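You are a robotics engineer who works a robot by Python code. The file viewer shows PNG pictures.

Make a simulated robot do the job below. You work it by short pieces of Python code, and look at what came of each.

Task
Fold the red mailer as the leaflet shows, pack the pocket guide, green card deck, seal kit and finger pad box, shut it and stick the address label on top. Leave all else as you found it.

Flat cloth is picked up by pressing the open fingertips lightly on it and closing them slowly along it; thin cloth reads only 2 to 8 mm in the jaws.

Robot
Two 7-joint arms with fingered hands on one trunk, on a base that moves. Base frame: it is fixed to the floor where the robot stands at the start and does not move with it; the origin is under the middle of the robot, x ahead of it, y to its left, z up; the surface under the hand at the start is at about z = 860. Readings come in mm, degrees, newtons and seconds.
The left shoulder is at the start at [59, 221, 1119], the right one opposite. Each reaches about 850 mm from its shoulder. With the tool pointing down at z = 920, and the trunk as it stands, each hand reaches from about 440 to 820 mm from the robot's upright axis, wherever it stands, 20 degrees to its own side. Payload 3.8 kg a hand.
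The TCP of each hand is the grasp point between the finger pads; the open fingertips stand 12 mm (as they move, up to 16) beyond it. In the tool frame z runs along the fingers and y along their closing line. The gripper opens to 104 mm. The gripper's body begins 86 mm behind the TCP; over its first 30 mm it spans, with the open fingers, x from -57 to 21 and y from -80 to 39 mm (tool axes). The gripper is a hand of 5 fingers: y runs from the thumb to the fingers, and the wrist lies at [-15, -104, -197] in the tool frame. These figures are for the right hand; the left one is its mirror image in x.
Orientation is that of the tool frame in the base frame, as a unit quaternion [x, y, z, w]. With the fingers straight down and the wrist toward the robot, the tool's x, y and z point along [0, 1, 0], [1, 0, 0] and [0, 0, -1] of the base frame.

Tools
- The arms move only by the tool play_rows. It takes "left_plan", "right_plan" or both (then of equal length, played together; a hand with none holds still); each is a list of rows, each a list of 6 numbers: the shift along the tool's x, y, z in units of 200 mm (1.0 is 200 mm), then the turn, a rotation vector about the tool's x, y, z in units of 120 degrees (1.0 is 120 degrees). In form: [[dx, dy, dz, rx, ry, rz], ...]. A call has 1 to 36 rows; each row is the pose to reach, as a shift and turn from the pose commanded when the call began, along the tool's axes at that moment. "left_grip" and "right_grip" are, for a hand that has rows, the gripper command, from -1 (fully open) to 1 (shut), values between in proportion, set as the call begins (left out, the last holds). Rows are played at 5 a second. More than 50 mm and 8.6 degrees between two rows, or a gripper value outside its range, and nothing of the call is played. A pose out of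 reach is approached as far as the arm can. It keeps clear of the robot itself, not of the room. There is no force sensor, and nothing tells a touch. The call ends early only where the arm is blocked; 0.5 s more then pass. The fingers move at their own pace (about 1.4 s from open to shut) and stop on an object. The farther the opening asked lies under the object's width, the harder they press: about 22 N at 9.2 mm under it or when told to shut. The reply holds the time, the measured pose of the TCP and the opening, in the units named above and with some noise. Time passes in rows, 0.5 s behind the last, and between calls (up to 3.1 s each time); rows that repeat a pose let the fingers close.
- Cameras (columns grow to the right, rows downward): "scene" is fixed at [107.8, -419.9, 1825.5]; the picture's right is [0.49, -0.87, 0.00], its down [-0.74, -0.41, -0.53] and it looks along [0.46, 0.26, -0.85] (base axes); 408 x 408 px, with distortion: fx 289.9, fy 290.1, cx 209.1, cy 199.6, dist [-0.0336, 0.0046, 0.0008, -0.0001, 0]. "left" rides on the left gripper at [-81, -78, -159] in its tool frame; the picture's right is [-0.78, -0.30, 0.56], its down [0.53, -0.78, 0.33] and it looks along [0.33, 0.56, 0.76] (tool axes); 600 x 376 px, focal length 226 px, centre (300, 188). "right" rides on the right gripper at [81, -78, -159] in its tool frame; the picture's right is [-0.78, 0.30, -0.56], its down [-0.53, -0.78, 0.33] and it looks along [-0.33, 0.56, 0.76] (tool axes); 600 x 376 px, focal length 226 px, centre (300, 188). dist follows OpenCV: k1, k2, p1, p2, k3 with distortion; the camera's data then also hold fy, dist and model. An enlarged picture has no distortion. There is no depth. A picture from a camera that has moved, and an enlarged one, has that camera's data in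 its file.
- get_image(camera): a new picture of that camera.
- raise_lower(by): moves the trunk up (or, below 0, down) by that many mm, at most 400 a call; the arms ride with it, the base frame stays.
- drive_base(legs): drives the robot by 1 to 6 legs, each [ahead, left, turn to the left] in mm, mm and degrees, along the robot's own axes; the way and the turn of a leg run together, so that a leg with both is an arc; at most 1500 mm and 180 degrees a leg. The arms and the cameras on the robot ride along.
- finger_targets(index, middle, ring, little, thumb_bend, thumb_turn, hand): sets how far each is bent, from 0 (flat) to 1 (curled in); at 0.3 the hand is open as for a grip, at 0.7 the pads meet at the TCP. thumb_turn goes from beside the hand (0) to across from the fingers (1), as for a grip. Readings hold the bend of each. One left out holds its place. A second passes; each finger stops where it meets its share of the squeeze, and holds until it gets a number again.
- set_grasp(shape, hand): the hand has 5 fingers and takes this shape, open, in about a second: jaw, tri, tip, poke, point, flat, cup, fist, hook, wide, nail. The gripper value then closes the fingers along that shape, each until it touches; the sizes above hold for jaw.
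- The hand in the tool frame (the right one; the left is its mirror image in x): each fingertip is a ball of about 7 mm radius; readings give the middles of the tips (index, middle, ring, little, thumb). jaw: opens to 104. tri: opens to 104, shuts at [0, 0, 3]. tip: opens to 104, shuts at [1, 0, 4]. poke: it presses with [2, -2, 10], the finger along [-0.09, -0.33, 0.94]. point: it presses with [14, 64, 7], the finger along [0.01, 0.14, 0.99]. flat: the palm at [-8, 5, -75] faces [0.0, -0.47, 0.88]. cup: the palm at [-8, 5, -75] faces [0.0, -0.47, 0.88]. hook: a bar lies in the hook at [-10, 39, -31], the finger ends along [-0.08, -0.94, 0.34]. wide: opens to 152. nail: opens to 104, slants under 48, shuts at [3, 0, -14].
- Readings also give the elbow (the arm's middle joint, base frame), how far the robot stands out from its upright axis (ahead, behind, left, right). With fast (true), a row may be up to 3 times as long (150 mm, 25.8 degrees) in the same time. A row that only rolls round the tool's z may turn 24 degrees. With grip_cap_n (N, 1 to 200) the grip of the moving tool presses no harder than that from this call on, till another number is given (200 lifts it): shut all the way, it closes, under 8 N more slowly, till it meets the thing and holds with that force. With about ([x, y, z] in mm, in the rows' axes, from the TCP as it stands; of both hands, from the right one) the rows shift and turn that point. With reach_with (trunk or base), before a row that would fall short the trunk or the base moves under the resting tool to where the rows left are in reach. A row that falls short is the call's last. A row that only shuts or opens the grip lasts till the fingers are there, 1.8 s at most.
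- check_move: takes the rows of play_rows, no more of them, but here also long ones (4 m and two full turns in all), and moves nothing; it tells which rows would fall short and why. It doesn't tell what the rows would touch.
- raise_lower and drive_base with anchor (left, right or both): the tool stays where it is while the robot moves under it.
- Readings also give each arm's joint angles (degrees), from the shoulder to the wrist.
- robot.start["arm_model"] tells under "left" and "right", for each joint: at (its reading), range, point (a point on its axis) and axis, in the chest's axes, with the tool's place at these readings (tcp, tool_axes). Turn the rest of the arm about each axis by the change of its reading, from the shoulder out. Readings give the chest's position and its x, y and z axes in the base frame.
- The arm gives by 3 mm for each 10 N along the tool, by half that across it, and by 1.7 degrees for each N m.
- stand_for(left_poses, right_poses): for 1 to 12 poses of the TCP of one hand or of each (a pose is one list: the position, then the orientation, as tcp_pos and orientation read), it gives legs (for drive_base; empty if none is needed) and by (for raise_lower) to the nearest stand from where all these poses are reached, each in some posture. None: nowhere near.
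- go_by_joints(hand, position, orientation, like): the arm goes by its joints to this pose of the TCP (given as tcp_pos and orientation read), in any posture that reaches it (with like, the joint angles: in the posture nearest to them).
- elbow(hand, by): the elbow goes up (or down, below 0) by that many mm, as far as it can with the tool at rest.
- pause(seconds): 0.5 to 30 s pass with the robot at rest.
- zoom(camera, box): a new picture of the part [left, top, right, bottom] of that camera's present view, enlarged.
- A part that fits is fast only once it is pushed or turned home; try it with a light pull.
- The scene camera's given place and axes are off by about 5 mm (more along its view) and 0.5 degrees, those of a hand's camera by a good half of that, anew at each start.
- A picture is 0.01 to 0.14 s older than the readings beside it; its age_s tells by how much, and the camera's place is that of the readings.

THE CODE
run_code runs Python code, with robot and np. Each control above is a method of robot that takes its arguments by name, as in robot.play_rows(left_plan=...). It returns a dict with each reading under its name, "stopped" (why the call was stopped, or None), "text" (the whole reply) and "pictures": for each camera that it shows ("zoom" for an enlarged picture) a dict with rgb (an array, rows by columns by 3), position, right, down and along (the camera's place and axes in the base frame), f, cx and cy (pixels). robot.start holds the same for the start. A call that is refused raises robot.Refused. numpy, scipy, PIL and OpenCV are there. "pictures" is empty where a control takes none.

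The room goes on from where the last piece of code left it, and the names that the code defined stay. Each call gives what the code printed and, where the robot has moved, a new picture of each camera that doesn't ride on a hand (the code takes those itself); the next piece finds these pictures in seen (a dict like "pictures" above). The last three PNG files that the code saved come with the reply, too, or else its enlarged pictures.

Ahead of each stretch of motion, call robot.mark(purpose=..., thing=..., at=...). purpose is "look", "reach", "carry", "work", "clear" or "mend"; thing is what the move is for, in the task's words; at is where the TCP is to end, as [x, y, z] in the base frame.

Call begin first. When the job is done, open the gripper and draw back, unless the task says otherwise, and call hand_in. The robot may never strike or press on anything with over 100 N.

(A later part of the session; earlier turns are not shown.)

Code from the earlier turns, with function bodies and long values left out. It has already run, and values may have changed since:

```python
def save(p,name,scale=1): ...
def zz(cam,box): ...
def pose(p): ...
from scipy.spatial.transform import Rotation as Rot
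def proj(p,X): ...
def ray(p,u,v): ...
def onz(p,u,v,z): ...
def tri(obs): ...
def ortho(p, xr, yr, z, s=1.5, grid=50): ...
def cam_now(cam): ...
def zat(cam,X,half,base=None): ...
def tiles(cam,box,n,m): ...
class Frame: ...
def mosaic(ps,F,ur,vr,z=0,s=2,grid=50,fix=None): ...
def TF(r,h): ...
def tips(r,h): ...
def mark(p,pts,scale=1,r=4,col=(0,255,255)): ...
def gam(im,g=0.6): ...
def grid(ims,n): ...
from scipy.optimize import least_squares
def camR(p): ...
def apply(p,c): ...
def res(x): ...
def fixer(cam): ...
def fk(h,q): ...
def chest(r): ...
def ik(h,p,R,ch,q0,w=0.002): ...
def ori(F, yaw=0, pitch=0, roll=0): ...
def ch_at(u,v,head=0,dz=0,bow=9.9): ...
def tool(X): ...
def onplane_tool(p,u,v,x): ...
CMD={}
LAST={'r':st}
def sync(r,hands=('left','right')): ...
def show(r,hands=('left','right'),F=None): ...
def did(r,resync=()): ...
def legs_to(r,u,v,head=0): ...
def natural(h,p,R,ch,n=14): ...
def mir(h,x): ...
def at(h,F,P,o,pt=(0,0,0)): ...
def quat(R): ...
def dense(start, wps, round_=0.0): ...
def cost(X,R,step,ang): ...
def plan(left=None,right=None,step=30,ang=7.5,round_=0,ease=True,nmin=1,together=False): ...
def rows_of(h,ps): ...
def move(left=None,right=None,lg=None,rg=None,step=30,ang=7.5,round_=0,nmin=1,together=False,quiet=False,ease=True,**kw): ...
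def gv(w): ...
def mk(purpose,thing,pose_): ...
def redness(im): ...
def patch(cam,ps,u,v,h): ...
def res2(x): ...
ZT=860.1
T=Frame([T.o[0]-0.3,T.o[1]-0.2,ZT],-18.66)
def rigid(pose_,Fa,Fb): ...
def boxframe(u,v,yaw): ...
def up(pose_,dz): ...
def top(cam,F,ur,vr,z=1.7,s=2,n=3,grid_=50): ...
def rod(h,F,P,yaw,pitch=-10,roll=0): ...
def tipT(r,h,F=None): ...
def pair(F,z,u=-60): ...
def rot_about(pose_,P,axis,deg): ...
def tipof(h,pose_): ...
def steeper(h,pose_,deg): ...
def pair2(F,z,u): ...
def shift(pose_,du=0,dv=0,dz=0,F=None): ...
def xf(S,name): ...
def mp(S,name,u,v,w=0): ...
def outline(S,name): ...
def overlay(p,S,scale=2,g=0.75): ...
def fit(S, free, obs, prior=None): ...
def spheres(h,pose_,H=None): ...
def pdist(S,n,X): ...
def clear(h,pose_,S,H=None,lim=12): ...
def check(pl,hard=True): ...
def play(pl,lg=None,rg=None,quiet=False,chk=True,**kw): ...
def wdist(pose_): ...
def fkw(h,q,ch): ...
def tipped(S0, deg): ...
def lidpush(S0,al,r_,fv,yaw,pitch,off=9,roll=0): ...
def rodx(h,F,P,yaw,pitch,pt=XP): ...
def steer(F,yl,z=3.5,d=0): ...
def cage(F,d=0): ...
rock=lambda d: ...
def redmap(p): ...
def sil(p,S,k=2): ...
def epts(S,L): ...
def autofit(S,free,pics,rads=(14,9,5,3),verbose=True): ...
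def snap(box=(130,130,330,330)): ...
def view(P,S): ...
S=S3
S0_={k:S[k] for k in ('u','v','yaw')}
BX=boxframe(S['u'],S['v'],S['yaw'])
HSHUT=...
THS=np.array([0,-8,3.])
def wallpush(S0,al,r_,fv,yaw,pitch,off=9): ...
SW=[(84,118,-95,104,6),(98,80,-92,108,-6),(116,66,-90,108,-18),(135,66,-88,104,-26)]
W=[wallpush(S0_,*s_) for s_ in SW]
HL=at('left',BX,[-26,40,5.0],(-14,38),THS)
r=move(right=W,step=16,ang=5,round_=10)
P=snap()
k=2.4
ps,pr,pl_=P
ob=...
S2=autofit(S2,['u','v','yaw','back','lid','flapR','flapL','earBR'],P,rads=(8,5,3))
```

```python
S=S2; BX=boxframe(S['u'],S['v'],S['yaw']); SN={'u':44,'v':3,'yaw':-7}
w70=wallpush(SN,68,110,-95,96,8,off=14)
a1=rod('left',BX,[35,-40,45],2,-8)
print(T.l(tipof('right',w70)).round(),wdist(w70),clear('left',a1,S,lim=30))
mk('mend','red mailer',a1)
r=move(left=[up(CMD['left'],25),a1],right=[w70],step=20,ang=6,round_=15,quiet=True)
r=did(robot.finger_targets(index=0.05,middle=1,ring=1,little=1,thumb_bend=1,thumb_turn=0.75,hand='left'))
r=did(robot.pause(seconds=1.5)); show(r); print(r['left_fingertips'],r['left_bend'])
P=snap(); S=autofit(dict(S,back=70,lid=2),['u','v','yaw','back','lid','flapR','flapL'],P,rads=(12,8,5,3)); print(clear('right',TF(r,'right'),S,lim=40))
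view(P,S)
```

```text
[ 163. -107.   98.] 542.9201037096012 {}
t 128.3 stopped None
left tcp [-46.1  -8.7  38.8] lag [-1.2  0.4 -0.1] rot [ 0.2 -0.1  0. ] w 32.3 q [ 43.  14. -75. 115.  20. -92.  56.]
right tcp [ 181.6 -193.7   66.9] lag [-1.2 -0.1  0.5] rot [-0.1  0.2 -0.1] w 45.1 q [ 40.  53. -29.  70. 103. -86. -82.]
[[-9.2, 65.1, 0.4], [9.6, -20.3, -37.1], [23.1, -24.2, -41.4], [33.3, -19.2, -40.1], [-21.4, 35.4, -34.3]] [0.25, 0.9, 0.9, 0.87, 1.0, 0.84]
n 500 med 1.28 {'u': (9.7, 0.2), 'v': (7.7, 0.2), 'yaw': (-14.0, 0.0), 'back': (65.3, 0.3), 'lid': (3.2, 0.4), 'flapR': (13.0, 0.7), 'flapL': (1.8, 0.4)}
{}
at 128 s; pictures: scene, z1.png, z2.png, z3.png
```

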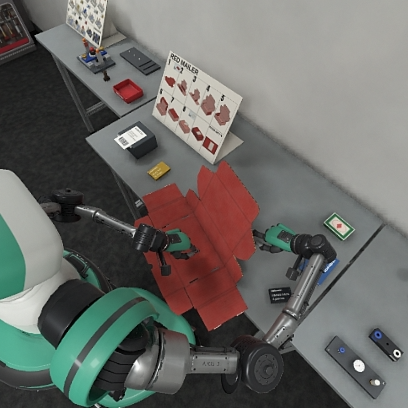

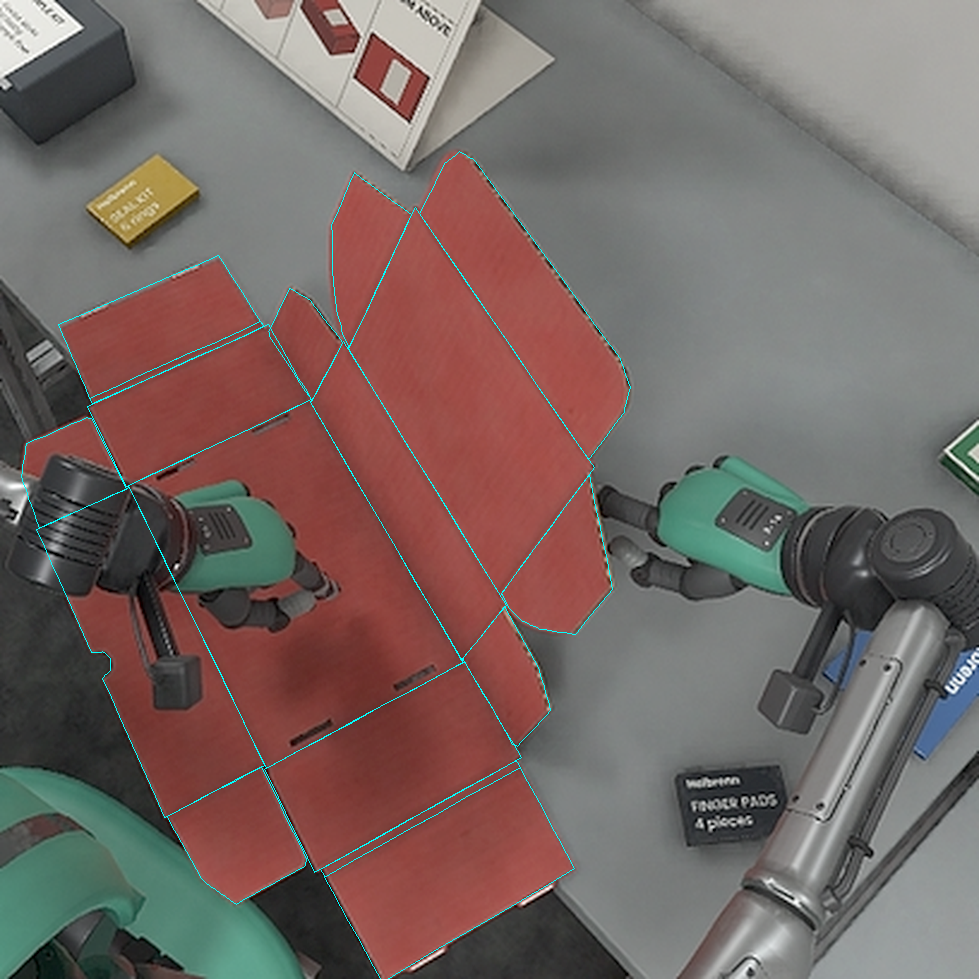

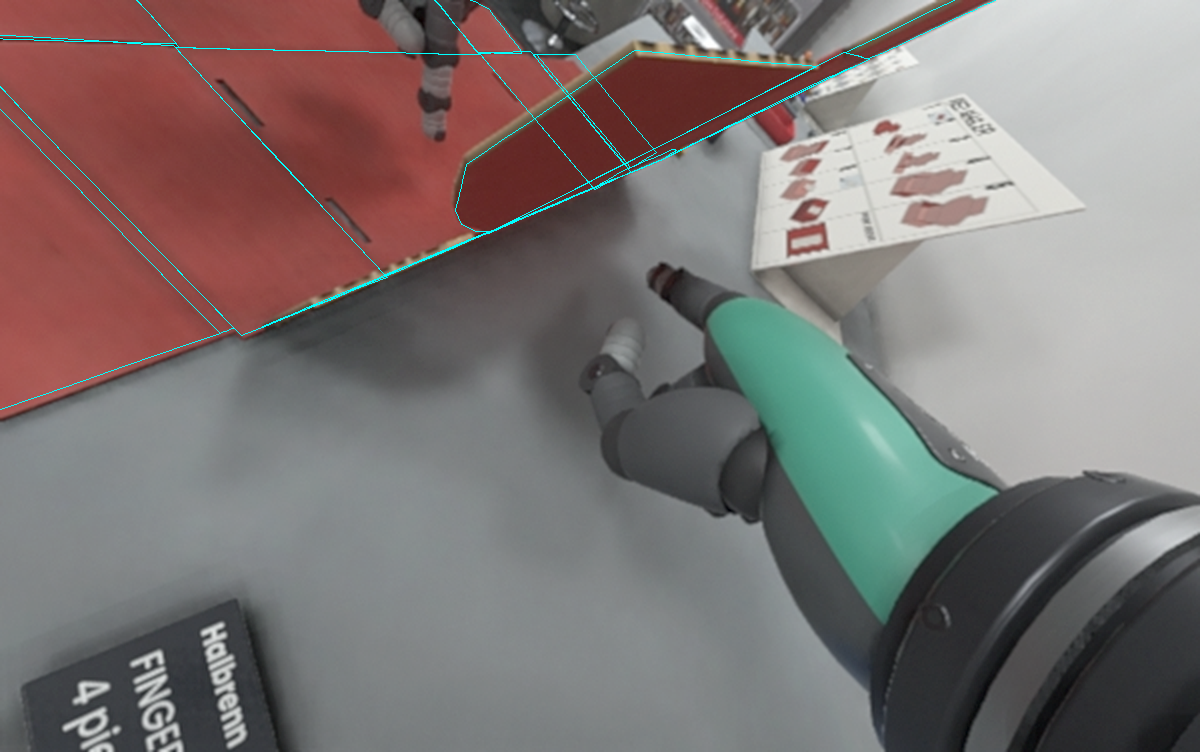

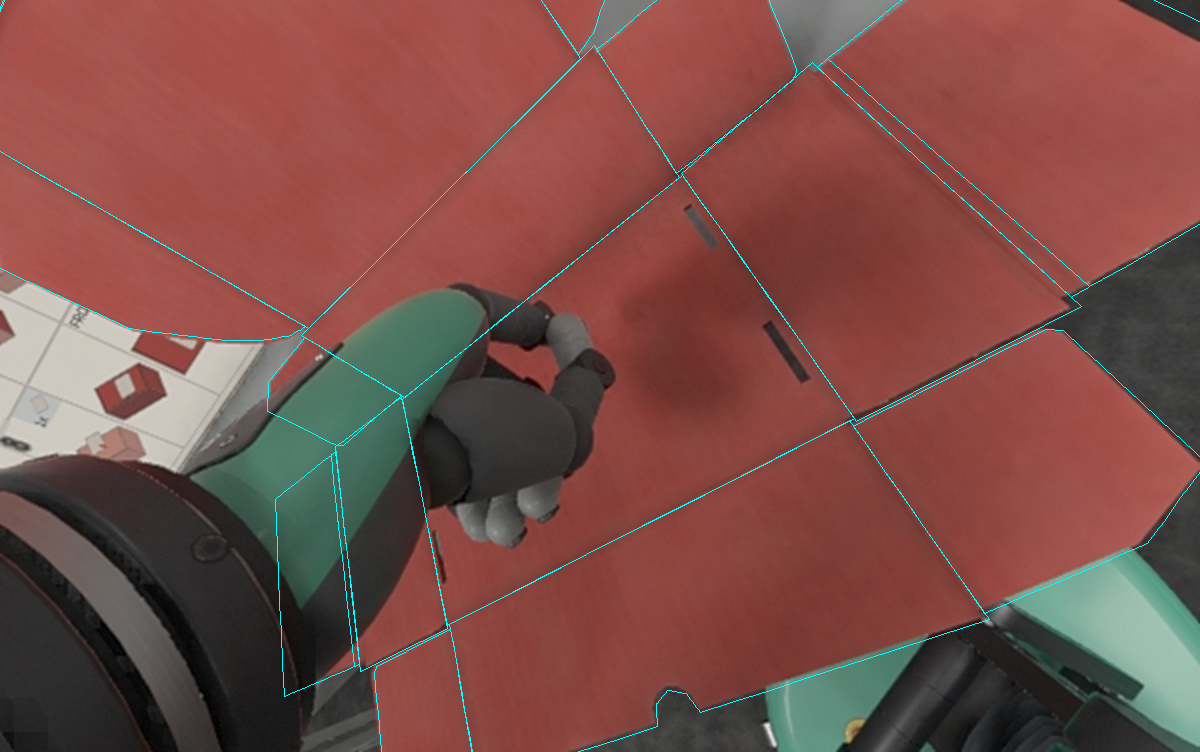

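```python
BX=boxframe(S['u'],S['v'],S['yaw']); BN=boxframe(47,4,-4)
a1=rod('left',BX,[50,-95,22],4,-8); a2=rod('left',BX,[70,-97,14],4,-8); a3=rod('left',BN,[72,-97,14],10,-8)
w70=wallpush({'u':47,'v':4,'yaw':-4},66,118,-95,97,8,off=20)
mk('mend','red mailer',a3)
r=move(left=[a1],right=[w70],step=20,quiet=True); print(r['left_fingertips'][0],r['left_bend'])
r=move(left=[a2,a3],step=11,round_=5); print(r['left_fingertips'],r['left_bend'])
P=snap(); S=autofit(dict(S,u=47,v=4,yaw=-4),['u','v','yaw','back','lid'],P,rads=(16,12,8,5,3)); print(clear('right',TF(r,'right'),S,lim=40))
overlay(P[0],S,2.4).save('z1.png')
```

```text
[-8.2, 67.6, -1.3] [0.22, 0.96, 0.96, 0.92, 1.0, 0.84]
t 131.7 stopped None
left tcp [ 22.4 -65.2   7.4] lag [-1.8 -0.6 -0.5] rot [-0.1 -0.1 -0.4] w 41.4 q [ 46.   0. -76.  91.  20. -82.  51.]
right tcp [ 205.5 -185.6   69.9] lag [0.5 1.1 0.6] rot [-0.1  0.2 -0.2] w 45.1 q [ 47.  48. -32.  61. 100. -89. -85.]
[[-13.7, 88.5, -15.7], [9.8, -7.3, -57.1], [23.7, -9.6, -61.7], [35.5, -9.4, -68.0], [-21.4, 35.4, -34.3]] [0.06, 1.0, 1.0, 1.0, 1.0, 0.84]
n 353 med 0.77 {'u': (47.0, 0.2), 'v': (-4.1, 0.2), 'yaw': (-2.1, 0.0), 'back': (64.0, 0.3), 'lid': (0.9, 0.4)}
{'back': (37.1, 0), 'lid': (3.3, 2), 'earBR': (37.9, 16), 'flapR': (2.2, 19)}
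at 132 s; pictures: scene, z1.png
```

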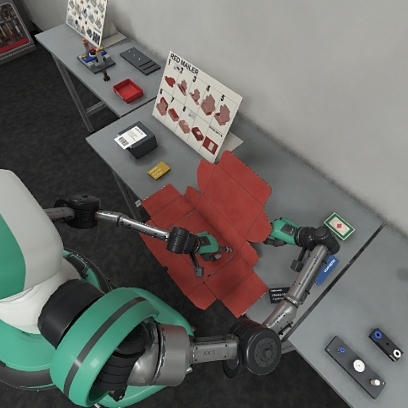

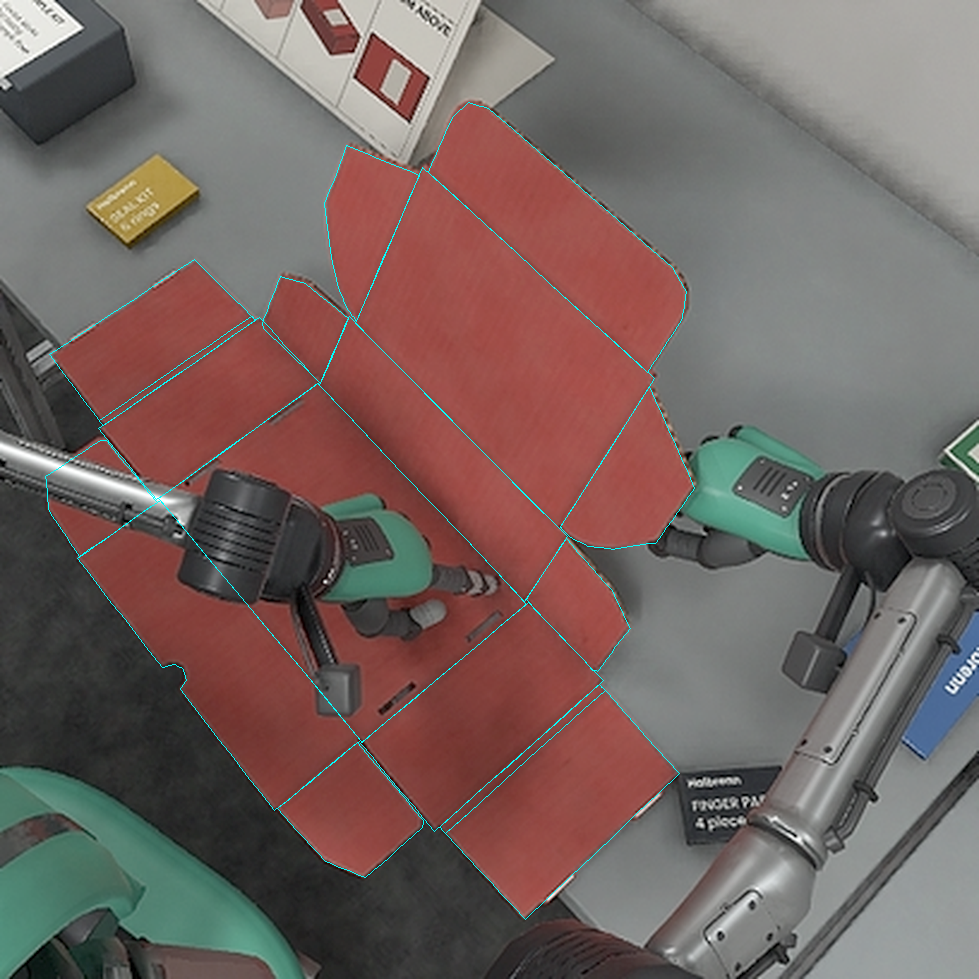

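```python
S0_={k:S[k] for k in ('u','v','yaw')}; BX=boxframe(S['u'],S['v'],S['yaw'])
HL=rod('left',BX,[37,-55,-2],8,-10)
print(clear('left',HL,dict(S0_,back=130,lid=0),lim=12))
SW=[(70,120,-95,99,8),(84,105,-94,104,4),(98,78,-92,108,-6),(114,66,-90,108,-17),(131,66,-88,104,-25)]
W=[wallpush(S0_,*s_,off=9.5) for s_ in SW]
mk('work','red mailer',W[-1])
r=move(left=[up(HL,17),HL],step=14,round_=5); print(tipT(r,'left',BX),r['left_fingertips'][0])
r=move(right=W,step=16,ang=5,round_=10); print(r['right_fingertips'][0],tipT(r,'left',BX))
P=snap(); S2=autofit(dict(S,back=128,lid=2,flapR=12),['u','v','yaw','back','lid'],P,rads=(14,10,6,3))
view(P,S2)
```

```text
{'base': (-4.6, 0), 'lid': (-1.6, 35), 'tuck': (-27.8, 36), 'table': (-9.0, 0)}
t 133.4 stopped None
left tcp [-10.  -33.5  -1.3] lag [-1.9 -0.3  3.5] rot [-0.6 -1.1 -0.2] w 47.3 q [ 42.   7. -76. 101.  18. -86.  56.]
right tcp [ 202.9 -185.2   69.7] lag [-2.1  1.6  0.4] rot [-0.1  0.2 -0.2] w 45.1 q [ 47.  48. -32.  61. 100. -89. -85.]
[ 40.3 -56.8   7.4] [-11.4, 96.3, -23.6]
t 135.8 stopped None
left tcp [ -9.7 -33.5  -1.5] lag [-1.7 -0.3  3.3] rot [-0.6 -1.1 -0.1] w 47.5 q [ 42.   7. -76. 100.  18. -86.  56.]
right tcp [ 115.1 -180.    81.8] lag [-2.2 -0.8  3.1] rot [ 0.9  0.3 -0.2] w 46.5 q [ 43.  59. -42. 101.  79. -90. -59.]
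[8.8, 94.1, -22.6] [ 40.6 -56.6   7. ]
n 306 med 0.61 {'u': (47.8, 0.2), 'v': (-3.8, 0.2), 'yaw': (-2.1, 0.0), 'back': (106.2, 0.2), 'lid': (19.7, 0.6)}
at 136 s; pictures: scene, z1.png, z2.png, z3.png
```

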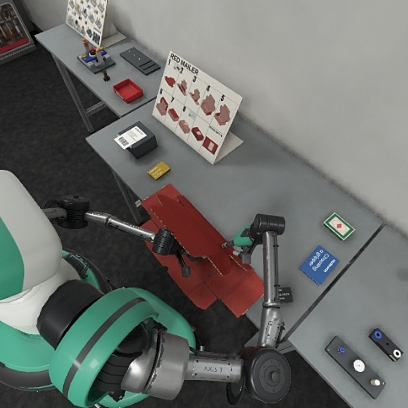

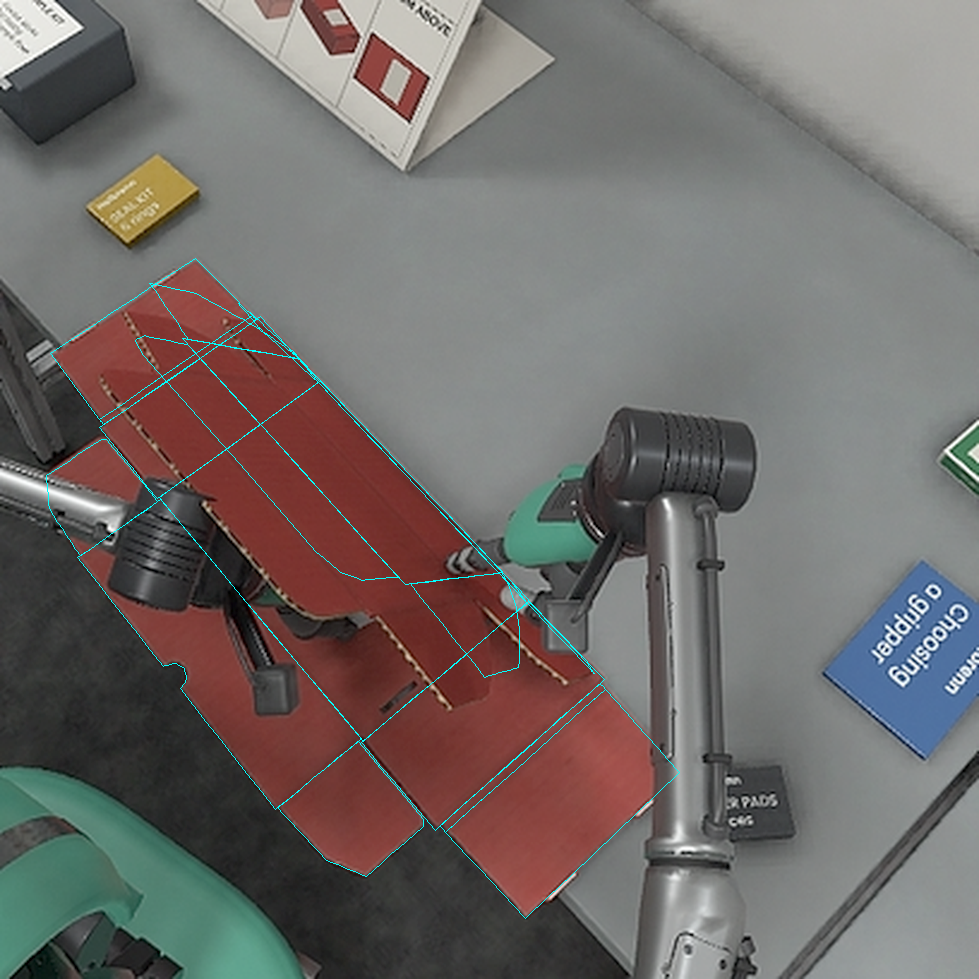

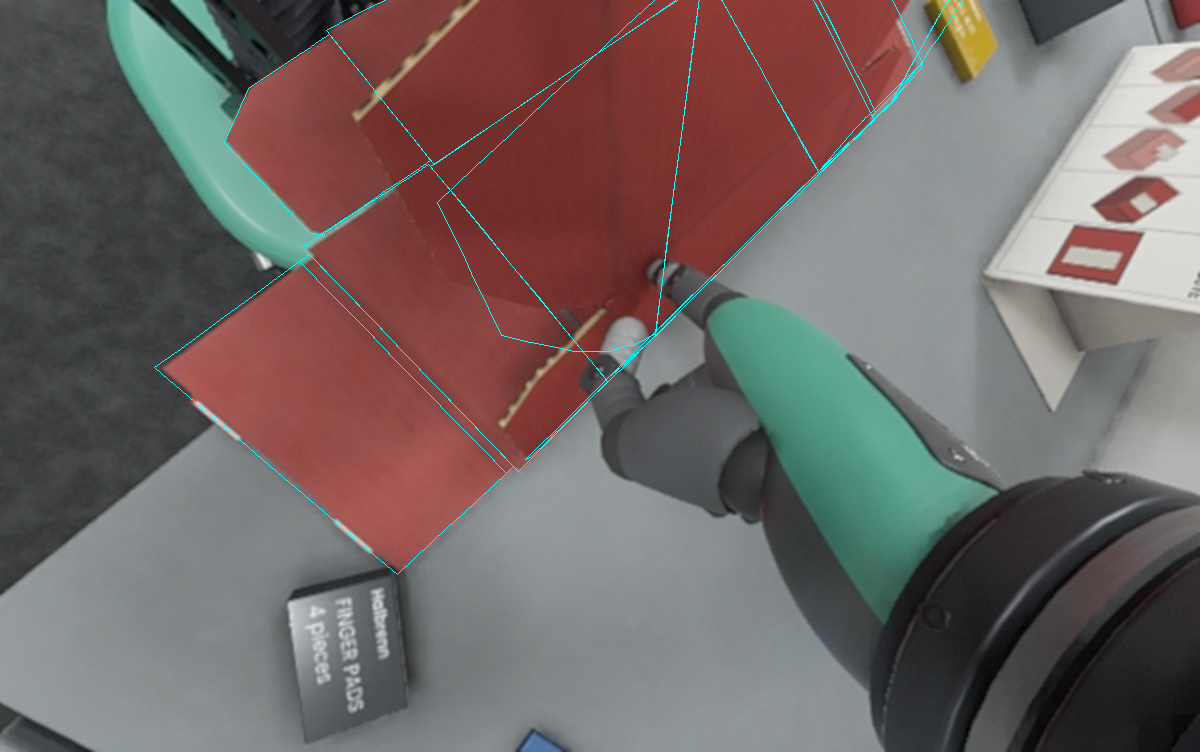

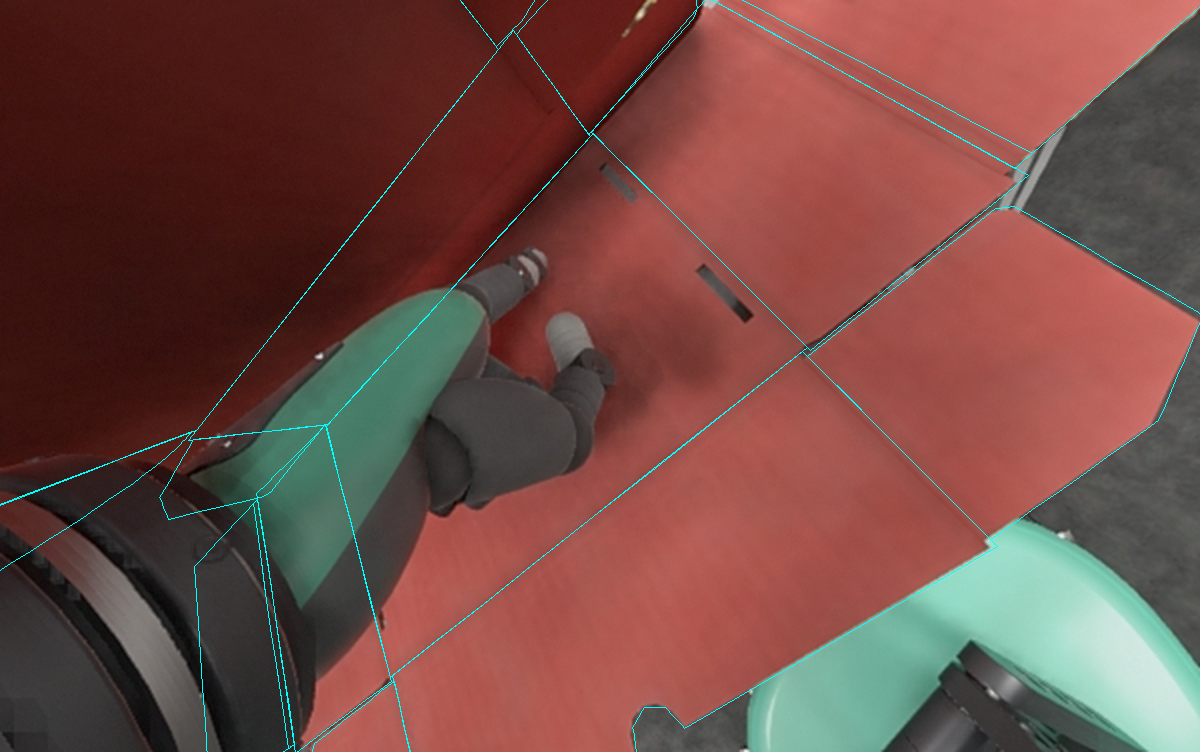

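```python
ps,pr,pl_=P; k=2.4
ob=[(pr,'earBR',134,-189.7,502/2,425/2),(pr,'flapR',272,-175.8,357/2,119/2),(ps,'earBR',134,-189.7,566/k,683/k),(ps,'flapR',272,-175.8,450/k,707/k),(ps,'flapL',272,175.8,124/k,313/k),(ps,'earBL',134,189.7,225/k,321/k),(pr,'back',150,-118.2,606/2,310/2)]
S2=fit(dict(S2,back=128,lid=2,earBR=2,earBL=2),['back','lid','flapR'],ob)
```

```text
fit rms 1.27 {'back': 125.2, 'lid': 1.4, 'flapR': 13.8}
at 136 s; pictures: none, as the robot has not moved
```

```python
w=wallpush(S0_,136,66,-88,104,-26,off=9.5)
mk('work','red mailer',w)
r=move(right=[w],step=8,quiet=True)
wb=wallpush(S0_,78,70,-100,104,-4,off=22)
mk('clear','red mailer',wb)
r=move(right=[W[3],wb],step=20,ang=6,round_=10,quiet=True)
P=snap(); S=autofit(dict(S,back=84,lid=2,flapR=13),['u','v','yaw','back','lid','flapR','flapL'],P,rads=(16,10,6,3)); print(clear('right',TF(r,'right'),S,lim=40))
view(P,S)
```

```text
n 312 med 0.7 {'u': (49.1, 0.2), 'v': (-4.3, 0.2), 'yaw': (-1.7, 0.1), 'back': (85.4, 0.3), 'lid': (0.9, 0.3), 'flapR': (14.5, 0.7), 'flapL': (2.5, 0.5)}
{'back': (19.6, 0), 'lid': (20.2, 1), 'earBR': (22.1, 1), 'flapR': (20.4, 1)}
at 138 s; pictures: scene, z1.png, z2.png, z3.png
```

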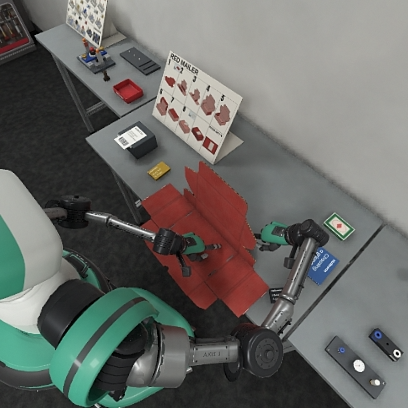

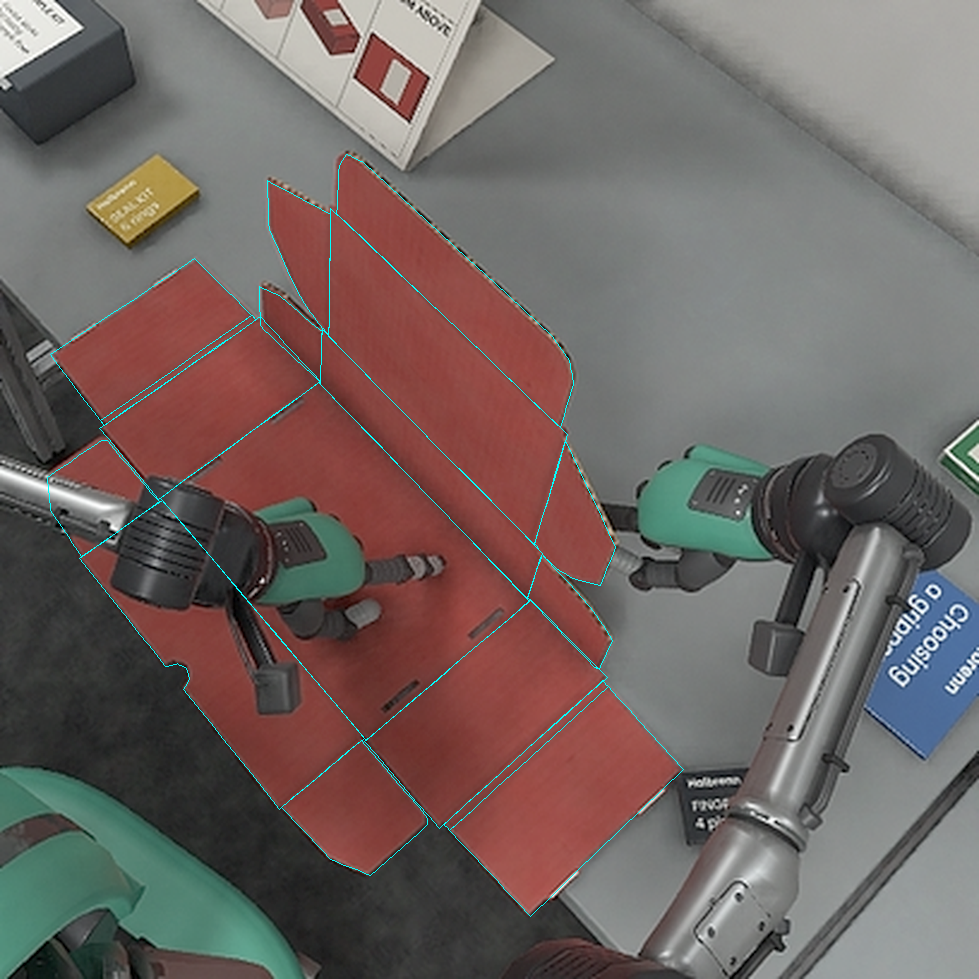

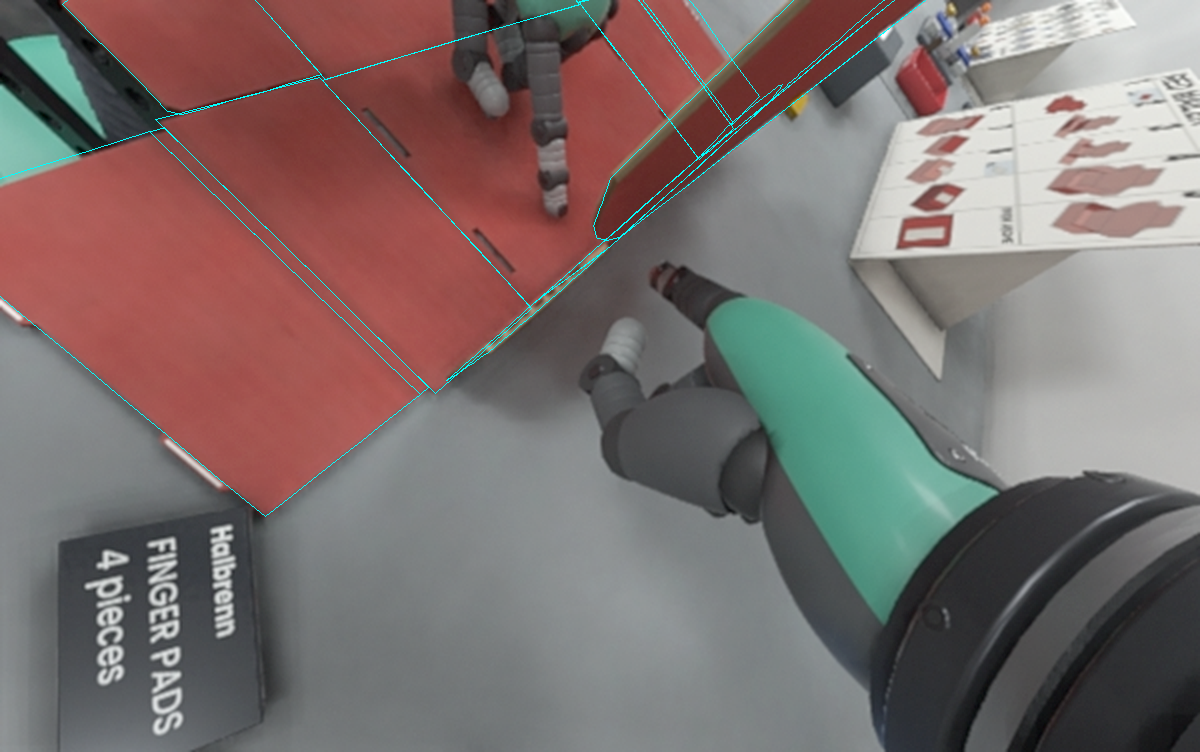

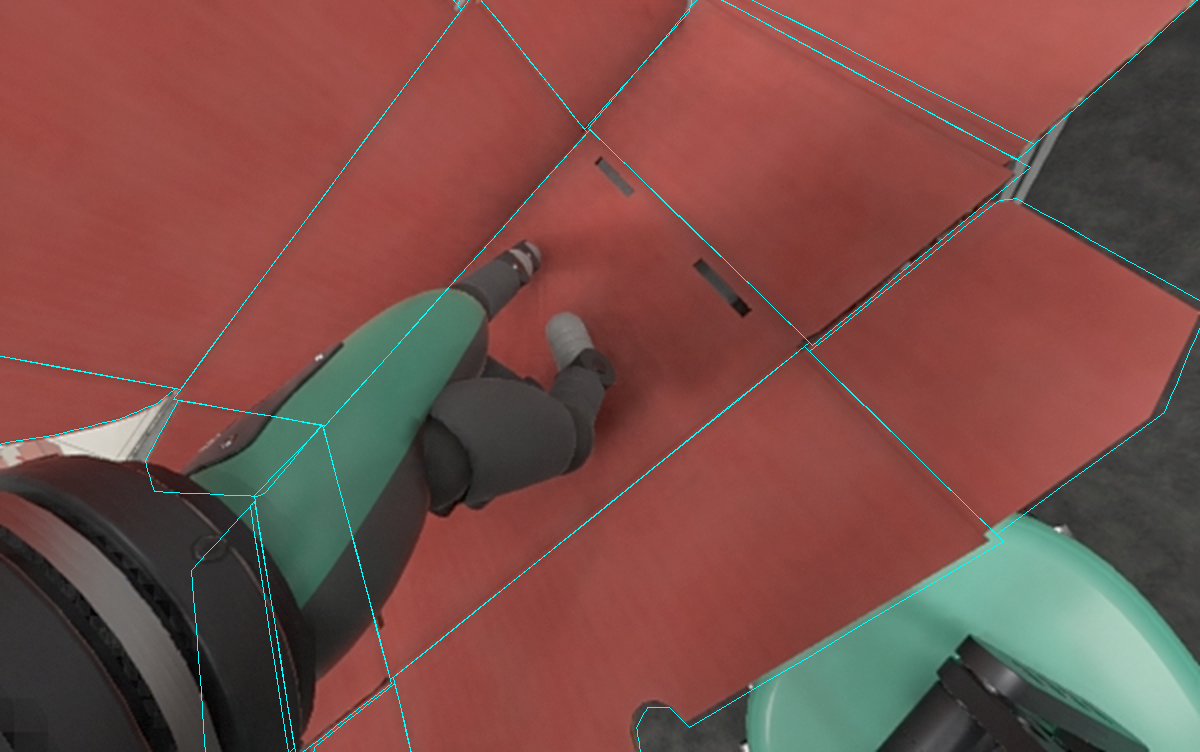

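```python
S0_={k:S[k] for k in ('u','v','yaw')}; BX=boxframe(S['u'],S['v'],S['yaw'])
HL=rod('left',BX,[2,22,-2],84,-14)
print(clear('left',HL,dict(S,front=135),lim=15))
a1=rod('left',BX,[20,-35,35],25,-12); a2=rod('left',BX,[2,22,28],84,-14)
b1=rod('right',BX,[110,-215,62],95,0); b2=rod('right',BX,[40,-250,75],80,0); b3=rod('right',BX,[-70,-225,75],65,8)
def pathclear(h,ps,S,H=None,lim=10):
    out={}
    for i,p_ in enumerate(ps):
        for k_,v_ in clear(h,p_,S,H,lim).items():
            if k_ not in out or v_[0]<out[k_][0]: out[k_]=(*v_,i)
    return out
pl=plan(left=[up(CMD['left'],22),a1,a2],right=[b1,b2,b3],step=35,round_=25)
print(pathclear('left',pl['left'],S),pathclear('right',pl['right'],S))
mk('reach','red mailer',b3)
r=play(pl,quiet=True)
r=did(robot.drive_base(legs=legs_to(r,-432,8,0),anchor='both')); show(r); sync(r); print(r['robot x, y, heading'],T.l(np.r_[r['robot x, y, heading'][:2],ZT]))
ch=chest(r); SH=ch[1]@np.array([39.7,-221,0.2])+ch[0]; print(T.l(SH)); print(r['left_fingertips'][0],r['right_fingertips'][0])
P=snap(); S=autofit(S,['u','v','yaw','back','lid','front'],P,rads=(8,5,3))
overlay(P[0],S,2.4).save('z1.png')
```

```text
{'base': (-4.6, 0), 'front': (1.1, 17), 'earFL': (1.2, 17), 'table': (-9.0, 0)}
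{'base': (8.5, 0, 0)} {}
t 143.6 stopped None
left tcp [ 55.8 112.3  31.5] lag [ 0.   0.7 -0.2] rot [-0.1  0.   0. ] w 50.2 q [ 57.  34. -63.  85.  77. -76. -44.]
right tcp [ -56.8 -307.9   44.3] lag [0.4 2.8 0.8] rot [-0.2  0.  -0.1] w 45.8 q [ 38.  92. -64. 110. 132. -38. -77.]
[-3.4, -21.9, -18.3] [-432.21    5.16    0.  ]
[-405.25 -214.92  386.76]
[-10.4, 99.9, -27.6] [8.3, 94.0, -21.0]
n 317 med 0.62 {'u': (48.0, 0.1), 'v': (-3.8, 0.2), 'yaw': (-1.9, 0.0), 'back': (84.7, 0.3), 'lid': (1.2, 0.5), 'front': (1.2, 0.3)}
at 144 s; pictures: scene, z1.png
```

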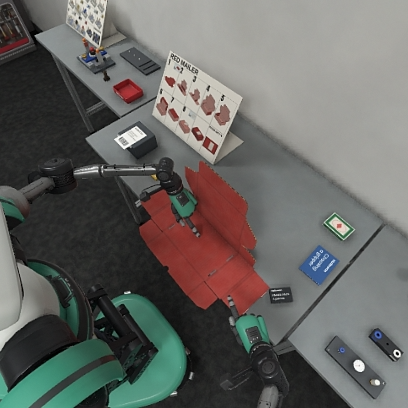

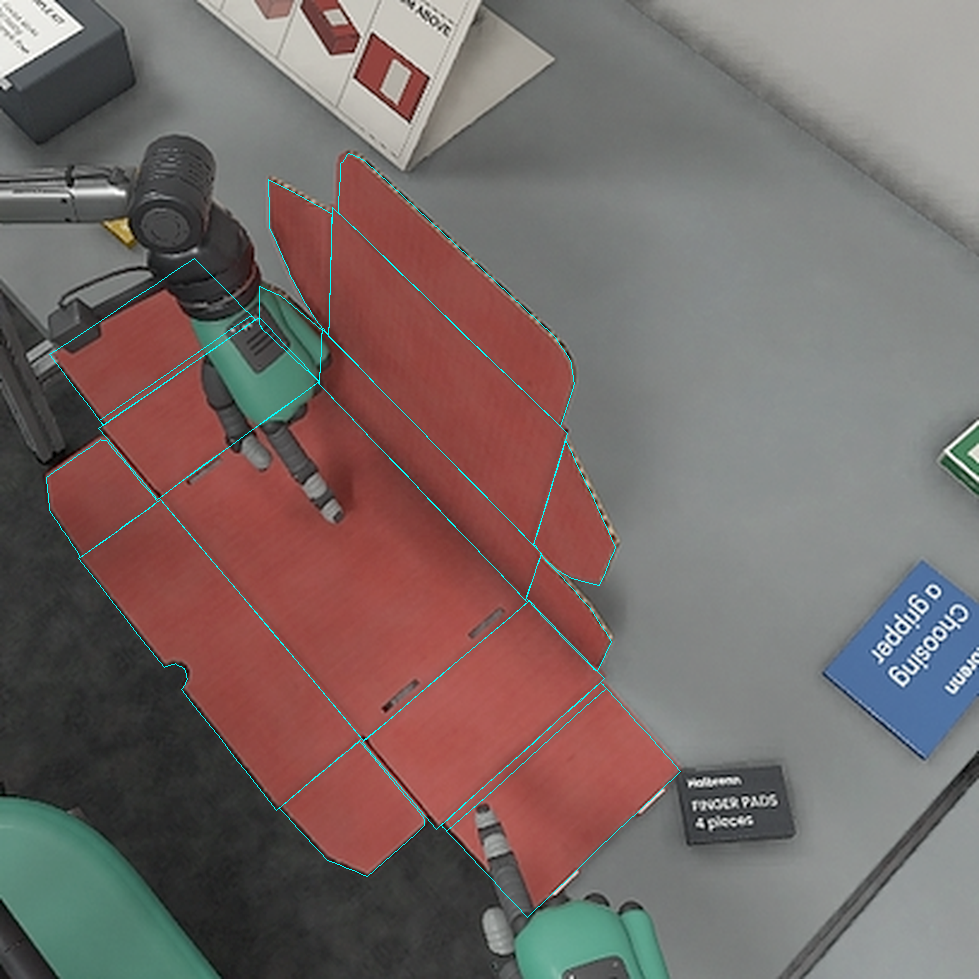

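```python
S0_={k:S[k] for k in ('u','v','yaw')}; BX=boxframe(S['u'],S['v'],S['yaw'])
HL=rod('left',BX,[8,25,-2],88,-14); print(clear('left',HL,dict(S,front=136),lim=15))
def frontpush(al,r_,fv,yaw,pitch,off=9.5):
    return rod('right',T,T.l(mp(dict(S,front=al),'front',-77-r_,fv,-off)),yaw,pitch)
def first_touch(h,pose_,S,name,lo,hi,parts,H=None):
    for al in np.arange(hi,lo,-1.0):
        c=clear(h,pose_,dict(S,**{name:al}),H,lim=0)
        c={k:v for k,v in c.items() if k in parts}
        if c: return al,c
    return None
pre1=rod('right',BX,[-165,-130,45],45,14); pre2=rod('right',BX,[-172,-85,-24],38,20); pre3=rod('right',BX,[-133,-62,-26],38,20)
SW=[(15,56,-62,38,20),(40,57,-62,38,16),(65,58,-62,40,8),(90,60,-62,42,0),(115,61,-62,44,-10),(139,61,-62,45,-18)]
W=[frontpush(*s_) for s_ in SW]
for s_,w in zip(SW,W): print(s_[0],T.l(tipof('right',w)).round(),round(wdist(w)),first_touch('right',w,S,'front',-20,150,('front','earFR')),clear('right',w,dict(S,front=s_[0])))
pl=plan(right=[pre1,pre2,pre3],step=30,round_=15); print(pathclear('right',pl['right'],S,lim=15))
print(check(plan(right=[pre1,pre2,pre3]+W,step=30),hard=False))
```

```text
{'base': (-4.6, 0), 'front': (9.7, 17), 'back': (7.1, 31), 'lid': (9.0, 31), 'earFL': (10.2, 17), 'earBL': (12.4, 14), 'flapL': (11.4, 33), 'table': (-9.0, 0)}
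15 [-88. -61.   7.] 314 (np.float64(17.0), {'front': (-0.1, 2)}) {'front': (-2.7, 2), 'earFR': (7.3, 13)}
40 [-81. -62.  31.] 284 (np.float64(38.0), {'front': (-0.6, 1)}) {'front': (1.7, 0)}
65 [-64. -62.  50.] 268 (np.float64(63.0), {'front': (-0.4, 0)}) {'front': (1.7, 0)}
90 [-41. -63.  61.] 279 (np.float64(88.0), {'front': (-0.4, 0)}) {'front': (1.7, 0)}
115 [-14. -64.  60.] 316 (np.float64(113.0), {'front': (-0.5, 0)}) {'front': (1.6, 0)}
139 [  9. -65.  48.] 359 (np.float64(137.0), {'front': (-0.5, 0)}) {'front': (1.6, 0)}
{'front': (7.9, 3, 11), 'earFR': (1.5, 31, 11)}
True
at 144 s; pictures: scene
```

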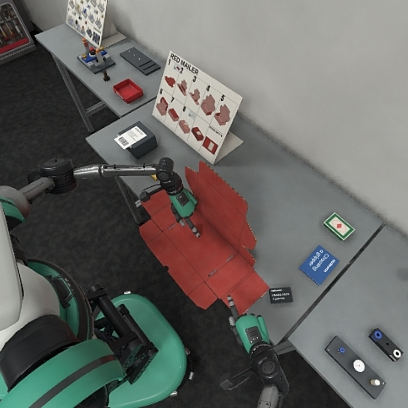

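```python
r=did(robot.finger_targets(index=0.06,hand='left')); print(r['left_fingertips'][0])
pre3=rod('right',BX,[-137,-62,-26],35,20); W[0]=frontpush(15,58,-62,36,20)
mk('reach','red mailer',pre3)
r=move(left=[up(HL,14),HL],right=[pre1,pre2,pre3],step=28,round_=15); print(tipT(r,'left',BX),r['left_fingertips'][0])
mk('work','red mailer',W[-1])
r=move(right=W,step=14,ang=5,round_=10); print(r['right_fingertips'][0],tipT(r,'left',BX))
P=snap(); S2=autofit(dict(S,front=133),['u','v','yaw'],P,rads=(10,6,3))
view(P,S2)
```

```text
[-11.3, 90.3, -18.1]
t 148.1 stopped None
left tcp [ 67.  114.2   7.8] lag [-0.6 -0.1  6.1] rot [-2.5  0.  -0.2] w 43.5 q [ 56.  31. -62.  78.  79. -74. -55.]
right tcp [-153.  -114.2  -77.9] lag [-1.4 -0.3 -2.8] rot [ 0.1 -0.1 -0.1] w 45.8 q [  9.  68. -74. 126. 131.  33. -87.]
[ 6.8 26.2  7.5] [-11.3, 90.3, -18.1]
check: right hand would fall short: row 7, 8, 9, 10, 11, 12, 13, 14, 15 (row 7: joint 3, 5 at its end (1 is at the shoulder); short by 5.0 mm and 1.0 degrees; another posture of the arm reaches the last pose; with reach_with the robot looks for a place from which the rows are in reach)
right fingertips at the last pose, as now bent (base frame): [[396.0, -230.0, 909.0], [327.0, -284.0, 975.0], [333.0, -297.0, 982.0], [339.0, -307.0, 985.0], [344.0, -241.0, 941.0]]
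Traceback (most recent call last):
  File "code70", line 7, in <module>
    r=move(right=W,step=14,ang=5,round_=10); print(r['right_fingertips'][0],tipT(r,'left',BX))
  File "code14", line 55, in move
    return play(plan(left,right,step,ang,round_,ease,nmin,together),lg,rg,quiet,**kw)
  File "code35", line 13, in play
    if chk and 'reach_with' not in kw: check(pl)
                                       ~~~~~^^^^
  File "code35", line 10, in check
    if hard: raise RuntimeError('out of reach')
             ^^^^^^^^^^^^^^^^^^^^^^^^^^^^^^^^^^
RuntimeError: out of reach
at 148 s; pictures: scene
```

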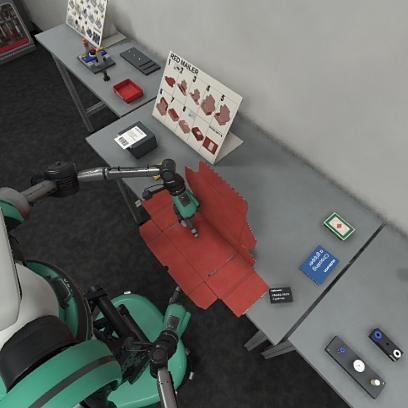

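```python
AL=[15,40,65,90,115,139]; RR=[58,57,58,60,61,61]
opts={'a':([36,42,50,58,62,62],[20,16,8,0,-10,-18]),'b':([36,34,30,28,28,28],[20,14,4,-6,-14,-18]),'c':([38,48,60,68,70,70],[20,18,14,6,-6,-18]),'d':([36,36,38,42,45,45],[16,4,-8,-14,-16,-18]),'e':([36,44,55,62,65,65],[16,4,-6,-12,-16,-18])}
WS={}
for k_,(ys,pp) in opts.items():
    WS[k_]=[frontpush(a_,r_,-62,y_,p_) for a_,r_,y_,p_ in zip(AL,RR,ys,pp)]
    rr=robot.check_move(right_plan=rows_of('right',plan(right=WS[k_],step=14,ang=5,round_=10)['right']))
    print(k_,rr['text'][:150].replace('\n',' '),[first_touch('right',w,S,'front',-20,150,('front','earFR')) for w in WS[k_][:4]])
```

```text
a right hand would fall short: row 7, 8, 9, 10, 11, 12, 13, 14, 15, 16 (row 7: joint 3, 5 at its end (1 is at the shoulder); short by 6.0 mm and 2.0 deg [(np.float64(16.0), {'front': (-0.5, 1)}), (np.float64(38.0), {'front': (-1.0, 1)}), (np.float64(63.0), {'front': (-0.4, 0), 'earFR': (-0.1, 13)}), (np.float64(96.0), {'earFR': (-0.9, 12)})]
b right hand would fall short: row 7, 8, 9, 10, 11, 12, 13, 14, 15 (row 7: joint 3, 4, 5 at its end (1 is at the shoulder); short by 7.0 mm and 2.0 degr [(np.float64(16.0), {'front': (-0.5, 1)}), (np.float64(38.0), {'front': (-0.7, 1)}), (np.float64(63.0), {'front': (-0.4, 0)}), (np.float64(88.0), {'front': (-0.4, 0)})]
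c right hand would fall short: row 9, 10, 11, 12, 13, 14, 15, 16, 17 (row 9: joint 3, 5 at its end (1 is at the shoulder); short by 14.0 mm and 4.0 degr [(np.float64(16.0), {'front': (-0.8, 2)}), (np.float64(39.0), {'front': (-0.0, 1), 'earFR': (-1.2, 13)}), (np.float64(78.0), {'earFR': (-0.5, 13)}), (np.float64(113.0), {'earFR': (-0.0, 12)})]
d right hand would fall short: row 5, 6, 7, 8, 9, 10, 11, 12, 13, 14, 15, 16, 17 (row 5: joint 5 at its end (1 is at the shoulder); short by 4.0 mm and  [(np.float64(17.0), {'front': (-0.8, 2)}), (np.float64(40.0), {'front': (-0.5, 1)}), (np.float64(63.0), {'front': (-0.6, 1)}), (np.float64(88.0), {'front': (-0.4, 0)})]
e right hand would fall short: row 5, 6, 7, 8, 9, 10, 11, 12, 13, 14, 15, 16, 17, 18 (row 5: joint 5 at its end (1 is at the shoulder); short by 4.0 mm  [(np.float64(17.0), {'front': (-0.8, 2)}), (np.float64(40.0), {'front': (-1.2, 1)}), (np.float64(72.0), {'earFR': (-0.7, 12)}), (np.float64(88.0), {'front': (-0.4, 0)})]
at 148 s; pictures: scene
```

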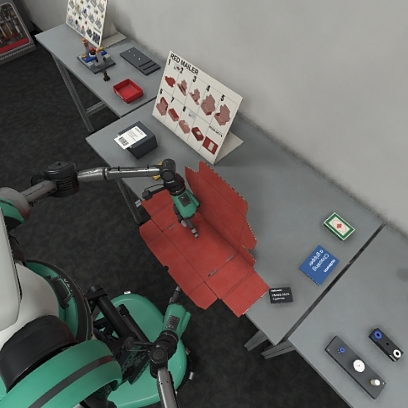

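```python
r=LAST['r']; ch=chest(r); q0=np.array(r['right_joint angles']); print(q0,T.l(r['right_elbow']))
def ik_el(h,pose_,ch,q0,ez):
    cp,cR=ch; pl=cR.T@(pose_[0]-cp); Rl=cR.T@pose_[1]
    def f(q):
        a,b,pts=fk(h,q); return np.r_[(a-pl),Rot.from_matrix(b@Rl.T).as_rotvec()*200,((cR@pts[3]+cp)[2]-ZT-ez)*0.3,(q-q0)*0.002]
    s=least_squares(f,q0,max_nfev=60); return s.x,np.linalg.norm(s.fun[:7])
for ez in (300,260,220,180,150,125):
    q=q0.copy(); line=[]
    for e_ in np.linspace(T.l(r['right_elbow'])[2],ez,6): q,er=ik_el('right',CMD['right'],ch,q,e_)
    line.append(q.round())
    for w in plan(right=W,step=14,ang=5,round_=10)['right']:
        q,er=ik_el('right',w,ch,q,ez); line.append(q.round())
    print(ez,line[0],[tuple(int(x) for x in l[4:6]) for l in line[1::2]],line[-1],round(er,1))
```

```text
[  8.9  68.4 -73.5 125.9 131.4  33.3 -86.6] [-380.36 -474.68  254.9 ]
300 [  69.   60. -139.  126.  130.   51.  -64.] [(130, 47), (136, 36), (159, 30), (190, 34), (212, 42), (228, 52), (240, 63), (245, 70)] [  61.   59.  -74.  121.  245.   70. -163.] 0.0
260 [ 18.  69. -83. 126. 131.  36. -84.] [(134, 33), (149, 25), (177, 27), (200, 36), (215, 47), (227, 59), (236, 70), (240, 77)] [  46.   55.  -58.  121.  240.   77. -167.] 0.0
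220 [ -25.   56.  -35.  126.  148.   22. -117.] [(155, 20), (181, 20), (198, 29), (207, 41), (216, 53), (225, 65), (232, 77), (235, 84)] [  34.   49.  -44.  121.  235.   84. -172.] 0.0
180 [ -41.   29.  -12.  126.  208.   20. -199.] [(212, 22), (218, 29), (214, 37), (212, 48), (217, 60), (223, 72), (227, 85), (229, 92)] [  25.   41.  -32.  121.  229.   92. -178.] 0.0
150 [ -44.   -1.    1.  126.  229.   39. -243.] [(229, 41), (228, 49), (221, 57), (205, 81), (190, 93), (176, 102), (164, 108), (159, 110)] [  11.  -35.   11.  121.  159.  110. -245.] 0.0
125 [ -43.   -2.    2.  126.  229.   40. -243.] [(229, 42), (228, 50), (221, 58), (212, 70), (197, 90), (183, 102), (173, 110), (168, 113)] [  10.  -25.    5.  121.  168.  113. -236.] 0.0
at 148 s; pictures: none, as the robot has not moved
```

```python
opts={'a':([36,34,30,26,22,20],[22,28,32,34,34,32]),'b':([36,36,34,30,28,26],[22,26,30,30,28,26]),'c':([36,34,32,30,26,24],[24,32,38,40,38,34])}
for k_,(ys,pp) in opts.items():
    WS[k_]=[frontpush(a_,r_,-62,y_,p_) for a_,r_,y_,p_ in zip(AL,RR,ys,pp)]
    pl=plan(right=WS[k_],step=14,ang=5,round_=10)
    rr=robot.check_move(right_plan=rows_of('right',pl['right']))
    print(k_,rr['text'][:170].replace('\n',' ')); print('   ',[clear('right',w,dict(S,front=a_),lim=8) for w,a_ in zip(WS[k_],AL)])
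```

```text
a every row is in reach right fingertips at the last pose, as now bent (base frame): [[393.0, -232.0, 911.0], [288.0, -253.0, 888.0], [283.0, -267.0, 892.0], [281.0, -279.0
    [{'front': (-1.2, 1)}, {'front': (1.7, 0)}, {'front': (1.6, 0)}, {'front': (1.7, 0)}, {'front': (1.6, 0)}, {'base': (5.2, 9), 'front': (1.6, 0), 'earFR': (1.4, 12), 'sideR': (1.4, 12)}]
b every row is in reach right fingertips at the last pose, as now bent (base frame): [[393.0, -232.0, 911.0], [290.0, -263.0, 899.0], [286.0, -278.0, 903.0], [286.0, -290.0
    [{'front': (-1.2, 1)}, {'front': (1.7, 0)}, {'front': (1.7, 0)}, {'front': (1.7, 0)}, {'front': (1.6, 0)}, {'front': (1.6, 0), 'earFR': (3.5, 12)}]
c every row is in reach right fingertips at the last pose, as now bent (base frame): [[393.0, -232.0, 911.0], [291.0, -260.0, 885.0], [287.0, -274.0, 888.0], [285.0, -286.0
    [{'front': (-0.8, 1)}, {'front': (1.7, 0)}, {'front': (1.7, 0)}, {'front': (1.7, 0)}, {'front': (1.6, 0)}, {'base': (1.4, 9), 'front': (1.6, 0), 'earFR': (-4.7, 12), 'sideR': (-1.2, 12)}]
at 148 s; pictures: scene
```

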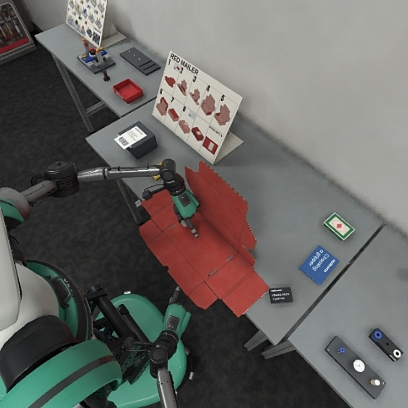

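```python
AL=[15,40,65,90,115,137]
W=[frontpush(a_,r_,-62,y_,p_) for a_,r_,y_,p_ in zip(AL,RR,[36,36,34,30,27,24],[22,26,30,30,27,23])]
print(clear('right',W[-1],dict(S,front=137)))
mk('work','red mailer',W[-1])
r=move(right=W,step=14,ang=5,round_=10); print(r['right_fingertips'][0],tipT(r,'left',BX),tipT(r,'right',BX))
P=snap(); S2=autofit(dict(S,front=133),['u','v','yaw'],P,rads=(10,6,3))
view(P,S2)
```

```text
{'front': (1.6, 0), 'earFR': (10.7, 12)}
t 150.7 stopped None
left tcp [ 73.2 112.9  10.5] lag [ 5.5 -1.4  8.8] rot [-3.1 -1.   2.4] w 52.7 q [ 56.  32. -62.  78.  79. -72. -53.]
right tcp [ -60.  -107.4   -5.6] lag [-1.5 -1.6 -2.1] rot [0.2 0.1 0.2] w 39.6 q [ 21.  66. -69. 130. 155.  41. -98.]
[6.6, 84.2, -11.4] [33.  16.5 20.6] [-41.8 -69.1  37.8]
n 46 med 1.83 {'u': (58.2, 0.5), 'v': (-12.7, 0.6), 'yaw': (3.7, 0.2)}
at 151 s; pictures: scene, z1.png, z2.png, z3.png
```

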